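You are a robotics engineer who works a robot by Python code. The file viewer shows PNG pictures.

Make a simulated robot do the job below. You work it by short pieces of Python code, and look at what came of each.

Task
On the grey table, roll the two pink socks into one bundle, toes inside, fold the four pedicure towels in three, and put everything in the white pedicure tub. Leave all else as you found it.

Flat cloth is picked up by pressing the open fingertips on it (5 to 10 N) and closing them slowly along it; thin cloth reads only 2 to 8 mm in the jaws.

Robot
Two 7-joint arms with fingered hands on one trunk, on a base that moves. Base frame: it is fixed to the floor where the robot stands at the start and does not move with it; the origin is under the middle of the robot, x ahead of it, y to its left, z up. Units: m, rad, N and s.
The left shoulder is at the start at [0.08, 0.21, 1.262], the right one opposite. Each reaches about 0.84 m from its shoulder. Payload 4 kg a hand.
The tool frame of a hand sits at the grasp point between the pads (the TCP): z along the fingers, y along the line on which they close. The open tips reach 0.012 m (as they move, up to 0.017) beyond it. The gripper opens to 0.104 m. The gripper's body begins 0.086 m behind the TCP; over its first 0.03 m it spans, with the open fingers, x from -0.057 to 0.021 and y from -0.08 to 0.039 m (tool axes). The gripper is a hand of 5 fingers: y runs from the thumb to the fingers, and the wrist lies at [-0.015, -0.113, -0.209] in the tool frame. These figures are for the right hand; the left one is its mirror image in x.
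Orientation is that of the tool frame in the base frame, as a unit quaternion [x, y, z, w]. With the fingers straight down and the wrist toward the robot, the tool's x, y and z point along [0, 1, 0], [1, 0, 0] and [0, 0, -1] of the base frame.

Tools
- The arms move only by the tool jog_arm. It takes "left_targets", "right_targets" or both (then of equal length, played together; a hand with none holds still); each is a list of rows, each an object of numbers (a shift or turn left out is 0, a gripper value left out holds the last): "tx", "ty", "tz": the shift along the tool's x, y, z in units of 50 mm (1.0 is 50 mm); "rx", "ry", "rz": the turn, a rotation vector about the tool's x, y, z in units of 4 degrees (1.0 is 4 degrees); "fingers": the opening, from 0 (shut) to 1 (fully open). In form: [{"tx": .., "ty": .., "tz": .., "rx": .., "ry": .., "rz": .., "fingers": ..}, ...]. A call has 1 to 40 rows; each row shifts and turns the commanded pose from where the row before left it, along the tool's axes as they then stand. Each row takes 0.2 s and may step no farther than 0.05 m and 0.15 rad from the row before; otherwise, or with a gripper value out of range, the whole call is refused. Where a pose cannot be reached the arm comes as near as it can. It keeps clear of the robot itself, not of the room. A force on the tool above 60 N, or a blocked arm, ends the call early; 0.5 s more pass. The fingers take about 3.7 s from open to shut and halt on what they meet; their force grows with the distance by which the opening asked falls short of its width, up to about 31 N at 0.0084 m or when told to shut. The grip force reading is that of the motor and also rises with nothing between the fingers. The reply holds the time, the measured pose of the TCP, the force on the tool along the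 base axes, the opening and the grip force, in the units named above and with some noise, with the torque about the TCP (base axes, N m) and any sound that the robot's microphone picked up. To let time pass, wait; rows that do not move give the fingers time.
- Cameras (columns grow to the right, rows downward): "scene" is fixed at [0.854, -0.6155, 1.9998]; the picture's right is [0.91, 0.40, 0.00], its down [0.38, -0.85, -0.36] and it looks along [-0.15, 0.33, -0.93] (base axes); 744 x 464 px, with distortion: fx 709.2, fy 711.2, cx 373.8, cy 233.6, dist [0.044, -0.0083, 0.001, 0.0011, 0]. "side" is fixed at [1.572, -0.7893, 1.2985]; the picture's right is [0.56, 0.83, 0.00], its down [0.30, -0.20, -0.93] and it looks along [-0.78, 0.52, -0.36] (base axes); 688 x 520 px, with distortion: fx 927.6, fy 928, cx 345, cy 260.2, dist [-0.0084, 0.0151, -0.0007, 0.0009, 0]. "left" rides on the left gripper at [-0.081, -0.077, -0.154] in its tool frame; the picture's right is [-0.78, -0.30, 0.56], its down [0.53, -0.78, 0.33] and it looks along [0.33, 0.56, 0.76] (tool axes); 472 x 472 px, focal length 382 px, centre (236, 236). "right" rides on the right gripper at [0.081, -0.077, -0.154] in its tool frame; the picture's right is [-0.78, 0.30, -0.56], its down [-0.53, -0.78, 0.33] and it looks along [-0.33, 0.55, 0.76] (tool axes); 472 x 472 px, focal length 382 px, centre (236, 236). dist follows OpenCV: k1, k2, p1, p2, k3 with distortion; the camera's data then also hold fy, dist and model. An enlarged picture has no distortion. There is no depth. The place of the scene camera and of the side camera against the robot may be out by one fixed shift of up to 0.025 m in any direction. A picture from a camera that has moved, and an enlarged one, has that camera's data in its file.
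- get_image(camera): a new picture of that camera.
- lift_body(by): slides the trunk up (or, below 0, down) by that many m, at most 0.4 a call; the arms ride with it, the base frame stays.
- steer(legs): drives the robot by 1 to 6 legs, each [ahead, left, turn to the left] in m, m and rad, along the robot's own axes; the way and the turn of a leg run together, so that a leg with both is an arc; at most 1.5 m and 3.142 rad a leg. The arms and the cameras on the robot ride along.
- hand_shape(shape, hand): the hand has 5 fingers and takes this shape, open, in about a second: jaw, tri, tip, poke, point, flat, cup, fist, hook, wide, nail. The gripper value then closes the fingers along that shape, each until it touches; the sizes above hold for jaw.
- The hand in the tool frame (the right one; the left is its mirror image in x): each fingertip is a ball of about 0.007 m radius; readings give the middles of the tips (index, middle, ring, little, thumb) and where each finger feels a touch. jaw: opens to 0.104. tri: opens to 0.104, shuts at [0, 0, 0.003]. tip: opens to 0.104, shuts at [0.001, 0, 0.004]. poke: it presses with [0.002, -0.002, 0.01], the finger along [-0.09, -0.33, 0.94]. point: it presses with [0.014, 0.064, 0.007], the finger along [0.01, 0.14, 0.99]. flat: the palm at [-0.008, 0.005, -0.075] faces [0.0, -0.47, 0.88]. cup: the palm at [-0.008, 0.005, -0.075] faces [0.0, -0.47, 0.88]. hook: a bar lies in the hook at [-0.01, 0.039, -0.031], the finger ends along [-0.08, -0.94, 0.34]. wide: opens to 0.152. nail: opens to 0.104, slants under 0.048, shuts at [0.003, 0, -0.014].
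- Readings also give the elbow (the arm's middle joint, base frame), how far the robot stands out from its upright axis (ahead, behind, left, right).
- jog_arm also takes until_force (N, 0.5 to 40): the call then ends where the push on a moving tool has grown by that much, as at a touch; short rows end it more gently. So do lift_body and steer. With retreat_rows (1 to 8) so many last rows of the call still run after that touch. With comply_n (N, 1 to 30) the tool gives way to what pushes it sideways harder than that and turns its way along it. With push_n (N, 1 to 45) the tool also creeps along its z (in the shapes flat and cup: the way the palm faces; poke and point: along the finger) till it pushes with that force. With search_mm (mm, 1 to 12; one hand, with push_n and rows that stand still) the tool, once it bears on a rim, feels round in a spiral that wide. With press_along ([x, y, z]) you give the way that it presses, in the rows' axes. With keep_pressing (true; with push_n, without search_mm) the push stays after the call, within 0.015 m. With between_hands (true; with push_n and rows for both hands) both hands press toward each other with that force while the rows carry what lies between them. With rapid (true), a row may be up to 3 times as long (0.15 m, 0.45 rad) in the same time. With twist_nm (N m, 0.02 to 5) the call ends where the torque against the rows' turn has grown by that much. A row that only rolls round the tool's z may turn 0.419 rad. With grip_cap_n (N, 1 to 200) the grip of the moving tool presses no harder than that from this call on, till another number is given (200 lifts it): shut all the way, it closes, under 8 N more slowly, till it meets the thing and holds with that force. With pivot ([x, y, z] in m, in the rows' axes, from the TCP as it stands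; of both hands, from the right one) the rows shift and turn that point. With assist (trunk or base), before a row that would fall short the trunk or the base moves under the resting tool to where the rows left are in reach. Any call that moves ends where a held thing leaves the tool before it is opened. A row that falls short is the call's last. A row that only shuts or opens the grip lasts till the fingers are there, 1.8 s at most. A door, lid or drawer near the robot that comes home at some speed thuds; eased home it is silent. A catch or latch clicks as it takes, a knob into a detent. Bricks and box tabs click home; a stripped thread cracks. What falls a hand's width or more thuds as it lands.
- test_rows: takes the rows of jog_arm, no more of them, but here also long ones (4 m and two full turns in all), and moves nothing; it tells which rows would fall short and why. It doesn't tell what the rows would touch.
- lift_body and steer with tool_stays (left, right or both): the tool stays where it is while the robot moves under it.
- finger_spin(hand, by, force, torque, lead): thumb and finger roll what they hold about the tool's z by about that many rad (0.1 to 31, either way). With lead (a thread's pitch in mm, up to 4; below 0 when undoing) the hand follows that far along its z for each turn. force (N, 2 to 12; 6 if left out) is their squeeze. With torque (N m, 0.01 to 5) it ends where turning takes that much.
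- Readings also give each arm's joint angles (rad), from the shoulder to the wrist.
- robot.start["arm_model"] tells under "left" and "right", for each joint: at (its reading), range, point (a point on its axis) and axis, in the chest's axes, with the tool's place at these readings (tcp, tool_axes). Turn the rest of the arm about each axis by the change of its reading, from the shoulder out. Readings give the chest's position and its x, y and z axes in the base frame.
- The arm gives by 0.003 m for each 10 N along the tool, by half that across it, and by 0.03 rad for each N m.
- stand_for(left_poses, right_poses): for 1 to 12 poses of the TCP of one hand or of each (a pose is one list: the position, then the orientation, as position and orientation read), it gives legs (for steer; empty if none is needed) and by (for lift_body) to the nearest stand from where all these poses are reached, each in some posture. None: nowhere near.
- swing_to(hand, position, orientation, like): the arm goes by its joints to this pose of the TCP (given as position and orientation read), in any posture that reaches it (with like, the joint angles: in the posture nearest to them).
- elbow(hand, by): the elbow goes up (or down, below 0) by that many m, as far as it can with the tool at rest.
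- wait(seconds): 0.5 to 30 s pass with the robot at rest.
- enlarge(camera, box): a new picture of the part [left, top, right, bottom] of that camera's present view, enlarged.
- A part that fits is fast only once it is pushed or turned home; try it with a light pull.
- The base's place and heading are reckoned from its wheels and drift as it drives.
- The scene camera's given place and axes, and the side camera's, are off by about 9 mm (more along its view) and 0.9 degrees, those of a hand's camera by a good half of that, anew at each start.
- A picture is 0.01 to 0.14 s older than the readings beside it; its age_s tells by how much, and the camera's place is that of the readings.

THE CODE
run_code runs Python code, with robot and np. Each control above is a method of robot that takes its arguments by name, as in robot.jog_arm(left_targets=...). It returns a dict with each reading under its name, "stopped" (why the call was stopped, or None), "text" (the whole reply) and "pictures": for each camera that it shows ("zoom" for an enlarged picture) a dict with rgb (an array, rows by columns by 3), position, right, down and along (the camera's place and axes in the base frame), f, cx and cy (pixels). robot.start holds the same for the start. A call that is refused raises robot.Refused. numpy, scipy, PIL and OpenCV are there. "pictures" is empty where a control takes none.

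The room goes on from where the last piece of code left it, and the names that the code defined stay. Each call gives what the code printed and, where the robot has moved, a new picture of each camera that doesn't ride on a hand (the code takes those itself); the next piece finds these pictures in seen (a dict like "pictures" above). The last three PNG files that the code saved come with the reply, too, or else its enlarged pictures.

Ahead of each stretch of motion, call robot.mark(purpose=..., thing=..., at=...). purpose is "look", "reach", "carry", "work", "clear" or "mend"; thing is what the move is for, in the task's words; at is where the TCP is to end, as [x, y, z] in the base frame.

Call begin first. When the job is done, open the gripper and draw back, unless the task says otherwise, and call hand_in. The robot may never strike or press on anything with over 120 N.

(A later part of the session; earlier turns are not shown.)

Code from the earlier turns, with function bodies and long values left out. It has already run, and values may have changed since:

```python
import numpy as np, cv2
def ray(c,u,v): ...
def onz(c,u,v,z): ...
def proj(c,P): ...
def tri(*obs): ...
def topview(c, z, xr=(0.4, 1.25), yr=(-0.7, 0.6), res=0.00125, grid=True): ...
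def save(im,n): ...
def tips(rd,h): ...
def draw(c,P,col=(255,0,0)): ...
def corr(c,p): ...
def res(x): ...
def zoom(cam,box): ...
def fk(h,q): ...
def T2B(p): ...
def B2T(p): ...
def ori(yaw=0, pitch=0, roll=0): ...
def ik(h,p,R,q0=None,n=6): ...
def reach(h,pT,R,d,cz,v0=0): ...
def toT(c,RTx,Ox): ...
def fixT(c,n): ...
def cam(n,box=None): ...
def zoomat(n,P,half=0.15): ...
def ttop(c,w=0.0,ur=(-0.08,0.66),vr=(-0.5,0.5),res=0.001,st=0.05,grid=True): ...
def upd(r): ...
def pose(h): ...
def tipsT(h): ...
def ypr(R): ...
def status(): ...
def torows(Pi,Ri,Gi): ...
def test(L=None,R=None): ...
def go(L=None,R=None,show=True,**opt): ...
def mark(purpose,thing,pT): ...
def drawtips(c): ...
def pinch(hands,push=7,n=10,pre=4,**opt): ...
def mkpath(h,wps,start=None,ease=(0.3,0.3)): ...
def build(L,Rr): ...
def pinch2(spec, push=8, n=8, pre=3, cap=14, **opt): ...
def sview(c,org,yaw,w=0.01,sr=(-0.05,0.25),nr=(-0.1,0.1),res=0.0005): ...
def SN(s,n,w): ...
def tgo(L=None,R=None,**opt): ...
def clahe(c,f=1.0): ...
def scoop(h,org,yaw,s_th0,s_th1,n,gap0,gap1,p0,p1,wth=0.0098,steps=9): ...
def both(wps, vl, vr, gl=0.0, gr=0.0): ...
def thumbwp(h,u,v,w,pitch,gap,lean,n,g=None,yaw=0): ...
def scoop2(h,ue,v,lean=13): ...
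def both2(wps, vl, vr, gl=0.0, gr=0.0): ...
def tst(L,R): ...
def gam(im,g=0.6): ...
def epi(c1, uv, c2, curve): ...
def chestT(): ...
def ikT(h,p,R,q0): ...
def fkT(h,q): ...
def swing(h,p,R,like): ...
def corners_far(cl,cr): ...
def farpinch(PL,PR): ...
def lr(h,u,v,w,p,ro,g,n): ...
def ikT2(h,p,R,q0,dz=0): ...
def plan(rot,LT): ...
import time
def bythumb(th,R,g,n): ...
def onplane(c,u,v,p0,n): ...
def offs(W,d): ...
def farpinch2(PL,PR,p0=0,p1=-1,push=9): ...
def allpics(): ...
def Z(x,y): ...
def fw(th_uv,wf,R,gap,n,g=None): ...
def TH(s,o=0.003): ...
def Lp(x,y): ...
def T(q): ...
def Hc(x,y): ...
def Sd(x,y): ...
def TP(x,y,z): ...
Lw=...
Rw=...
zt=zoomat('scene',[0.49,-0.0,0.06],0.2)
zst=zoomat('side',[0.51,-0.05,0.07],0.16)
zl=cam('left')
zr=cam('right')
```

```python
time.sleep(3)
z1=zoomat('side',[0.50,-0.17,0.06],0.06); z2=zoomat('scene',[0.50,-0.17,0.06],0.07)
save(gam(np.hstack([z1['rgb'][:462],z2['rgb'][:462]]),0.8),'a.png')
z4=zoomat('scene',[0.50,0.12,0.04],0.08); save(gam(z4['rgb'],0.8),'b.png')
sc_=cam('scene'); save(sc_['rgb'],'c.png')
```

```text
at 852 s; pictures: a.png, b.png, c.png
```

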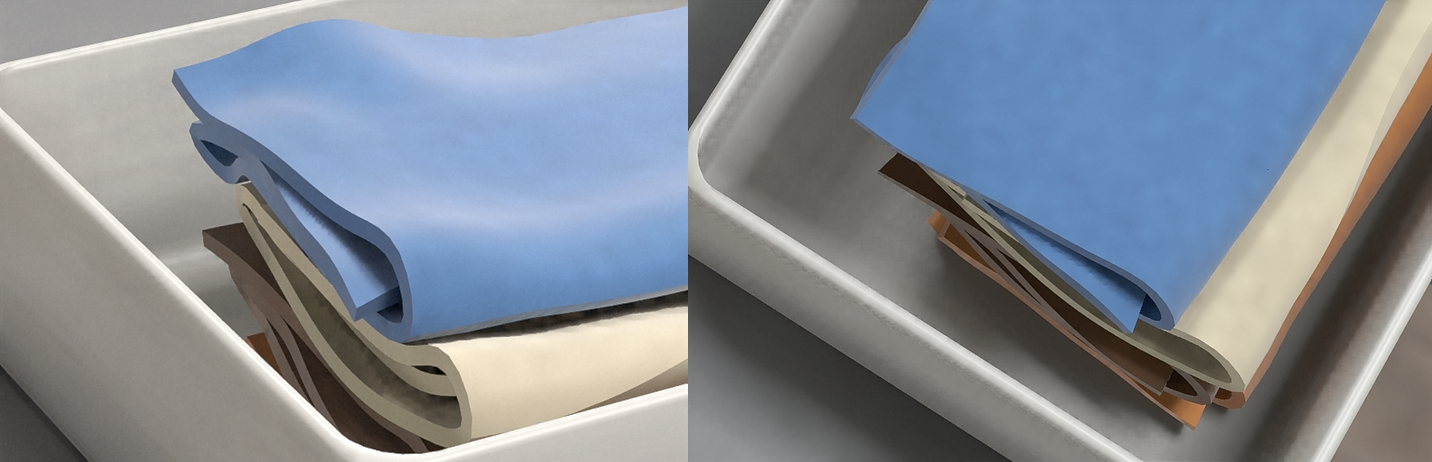

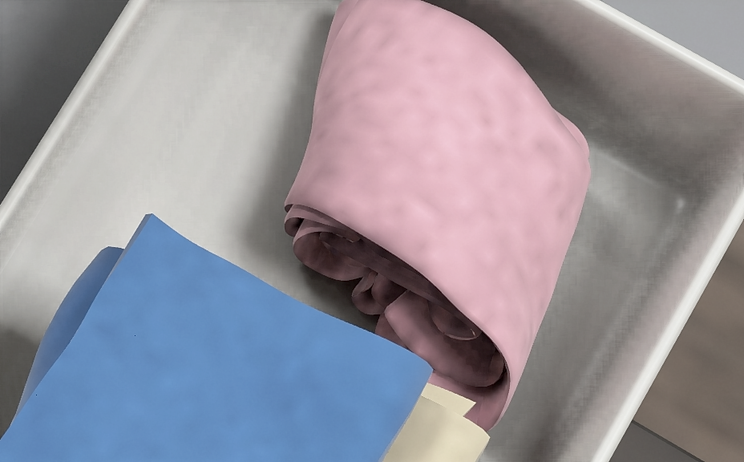

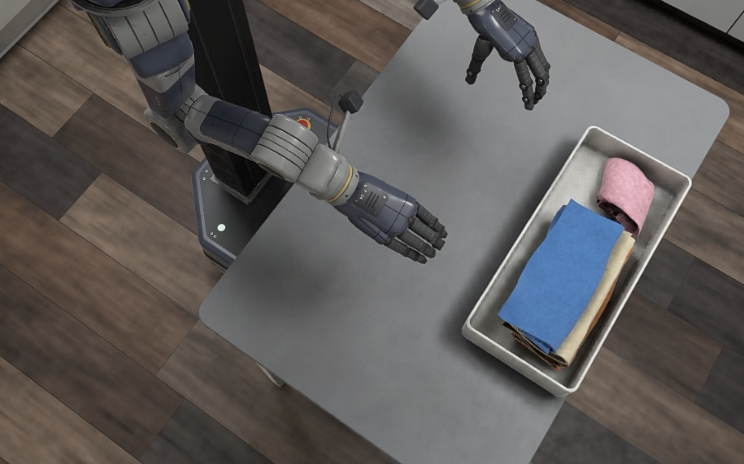

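```python
print('top corner',tri((z1,175,69),(z2,853-688,118)))
top=[(x-688,y) for x,y in [(853,118),(930,163),(990,198),(1060,232),(1120,265),(1155,290),(1174,325)]]
for uv in [(215,122),(270,160),(320,195),(370,222),(400,255)]: print(epi(z1,uv,z2,top))
print('inner corner',tri((z1,357,318),(z2,1133-688,333)))
print('rim',epi(z1,(150,250),z2,[(10,170),(200,320),(440,462)]))
```

```text
top corner (array([ 0.4319, -0.1798,  0.0794]), [0.0011, 0.0011])
(array([ 0.453, -0.179,  0.075]), 0.0001)
(array([ 0.478, -0.178,  0.077]), 0.0001)
(array([ 0.496, -0.176,  0.076]), 0.0001)
(array([ 0.518, -0.176,  0.081]), 0.0)
(array([ 0.528, -0.175,  0.077]), 0.0007)
inner corner (array([ 0.5302, -0.1857,  0.0648]), [0.0003, 0.0003])
rim (array([ 0.505, -0.224,  0.078]), 0.0001)
at 852 s; pictures: none, as the robot has not moved
```

Request:
hand_in()

```text
Handed in.
```

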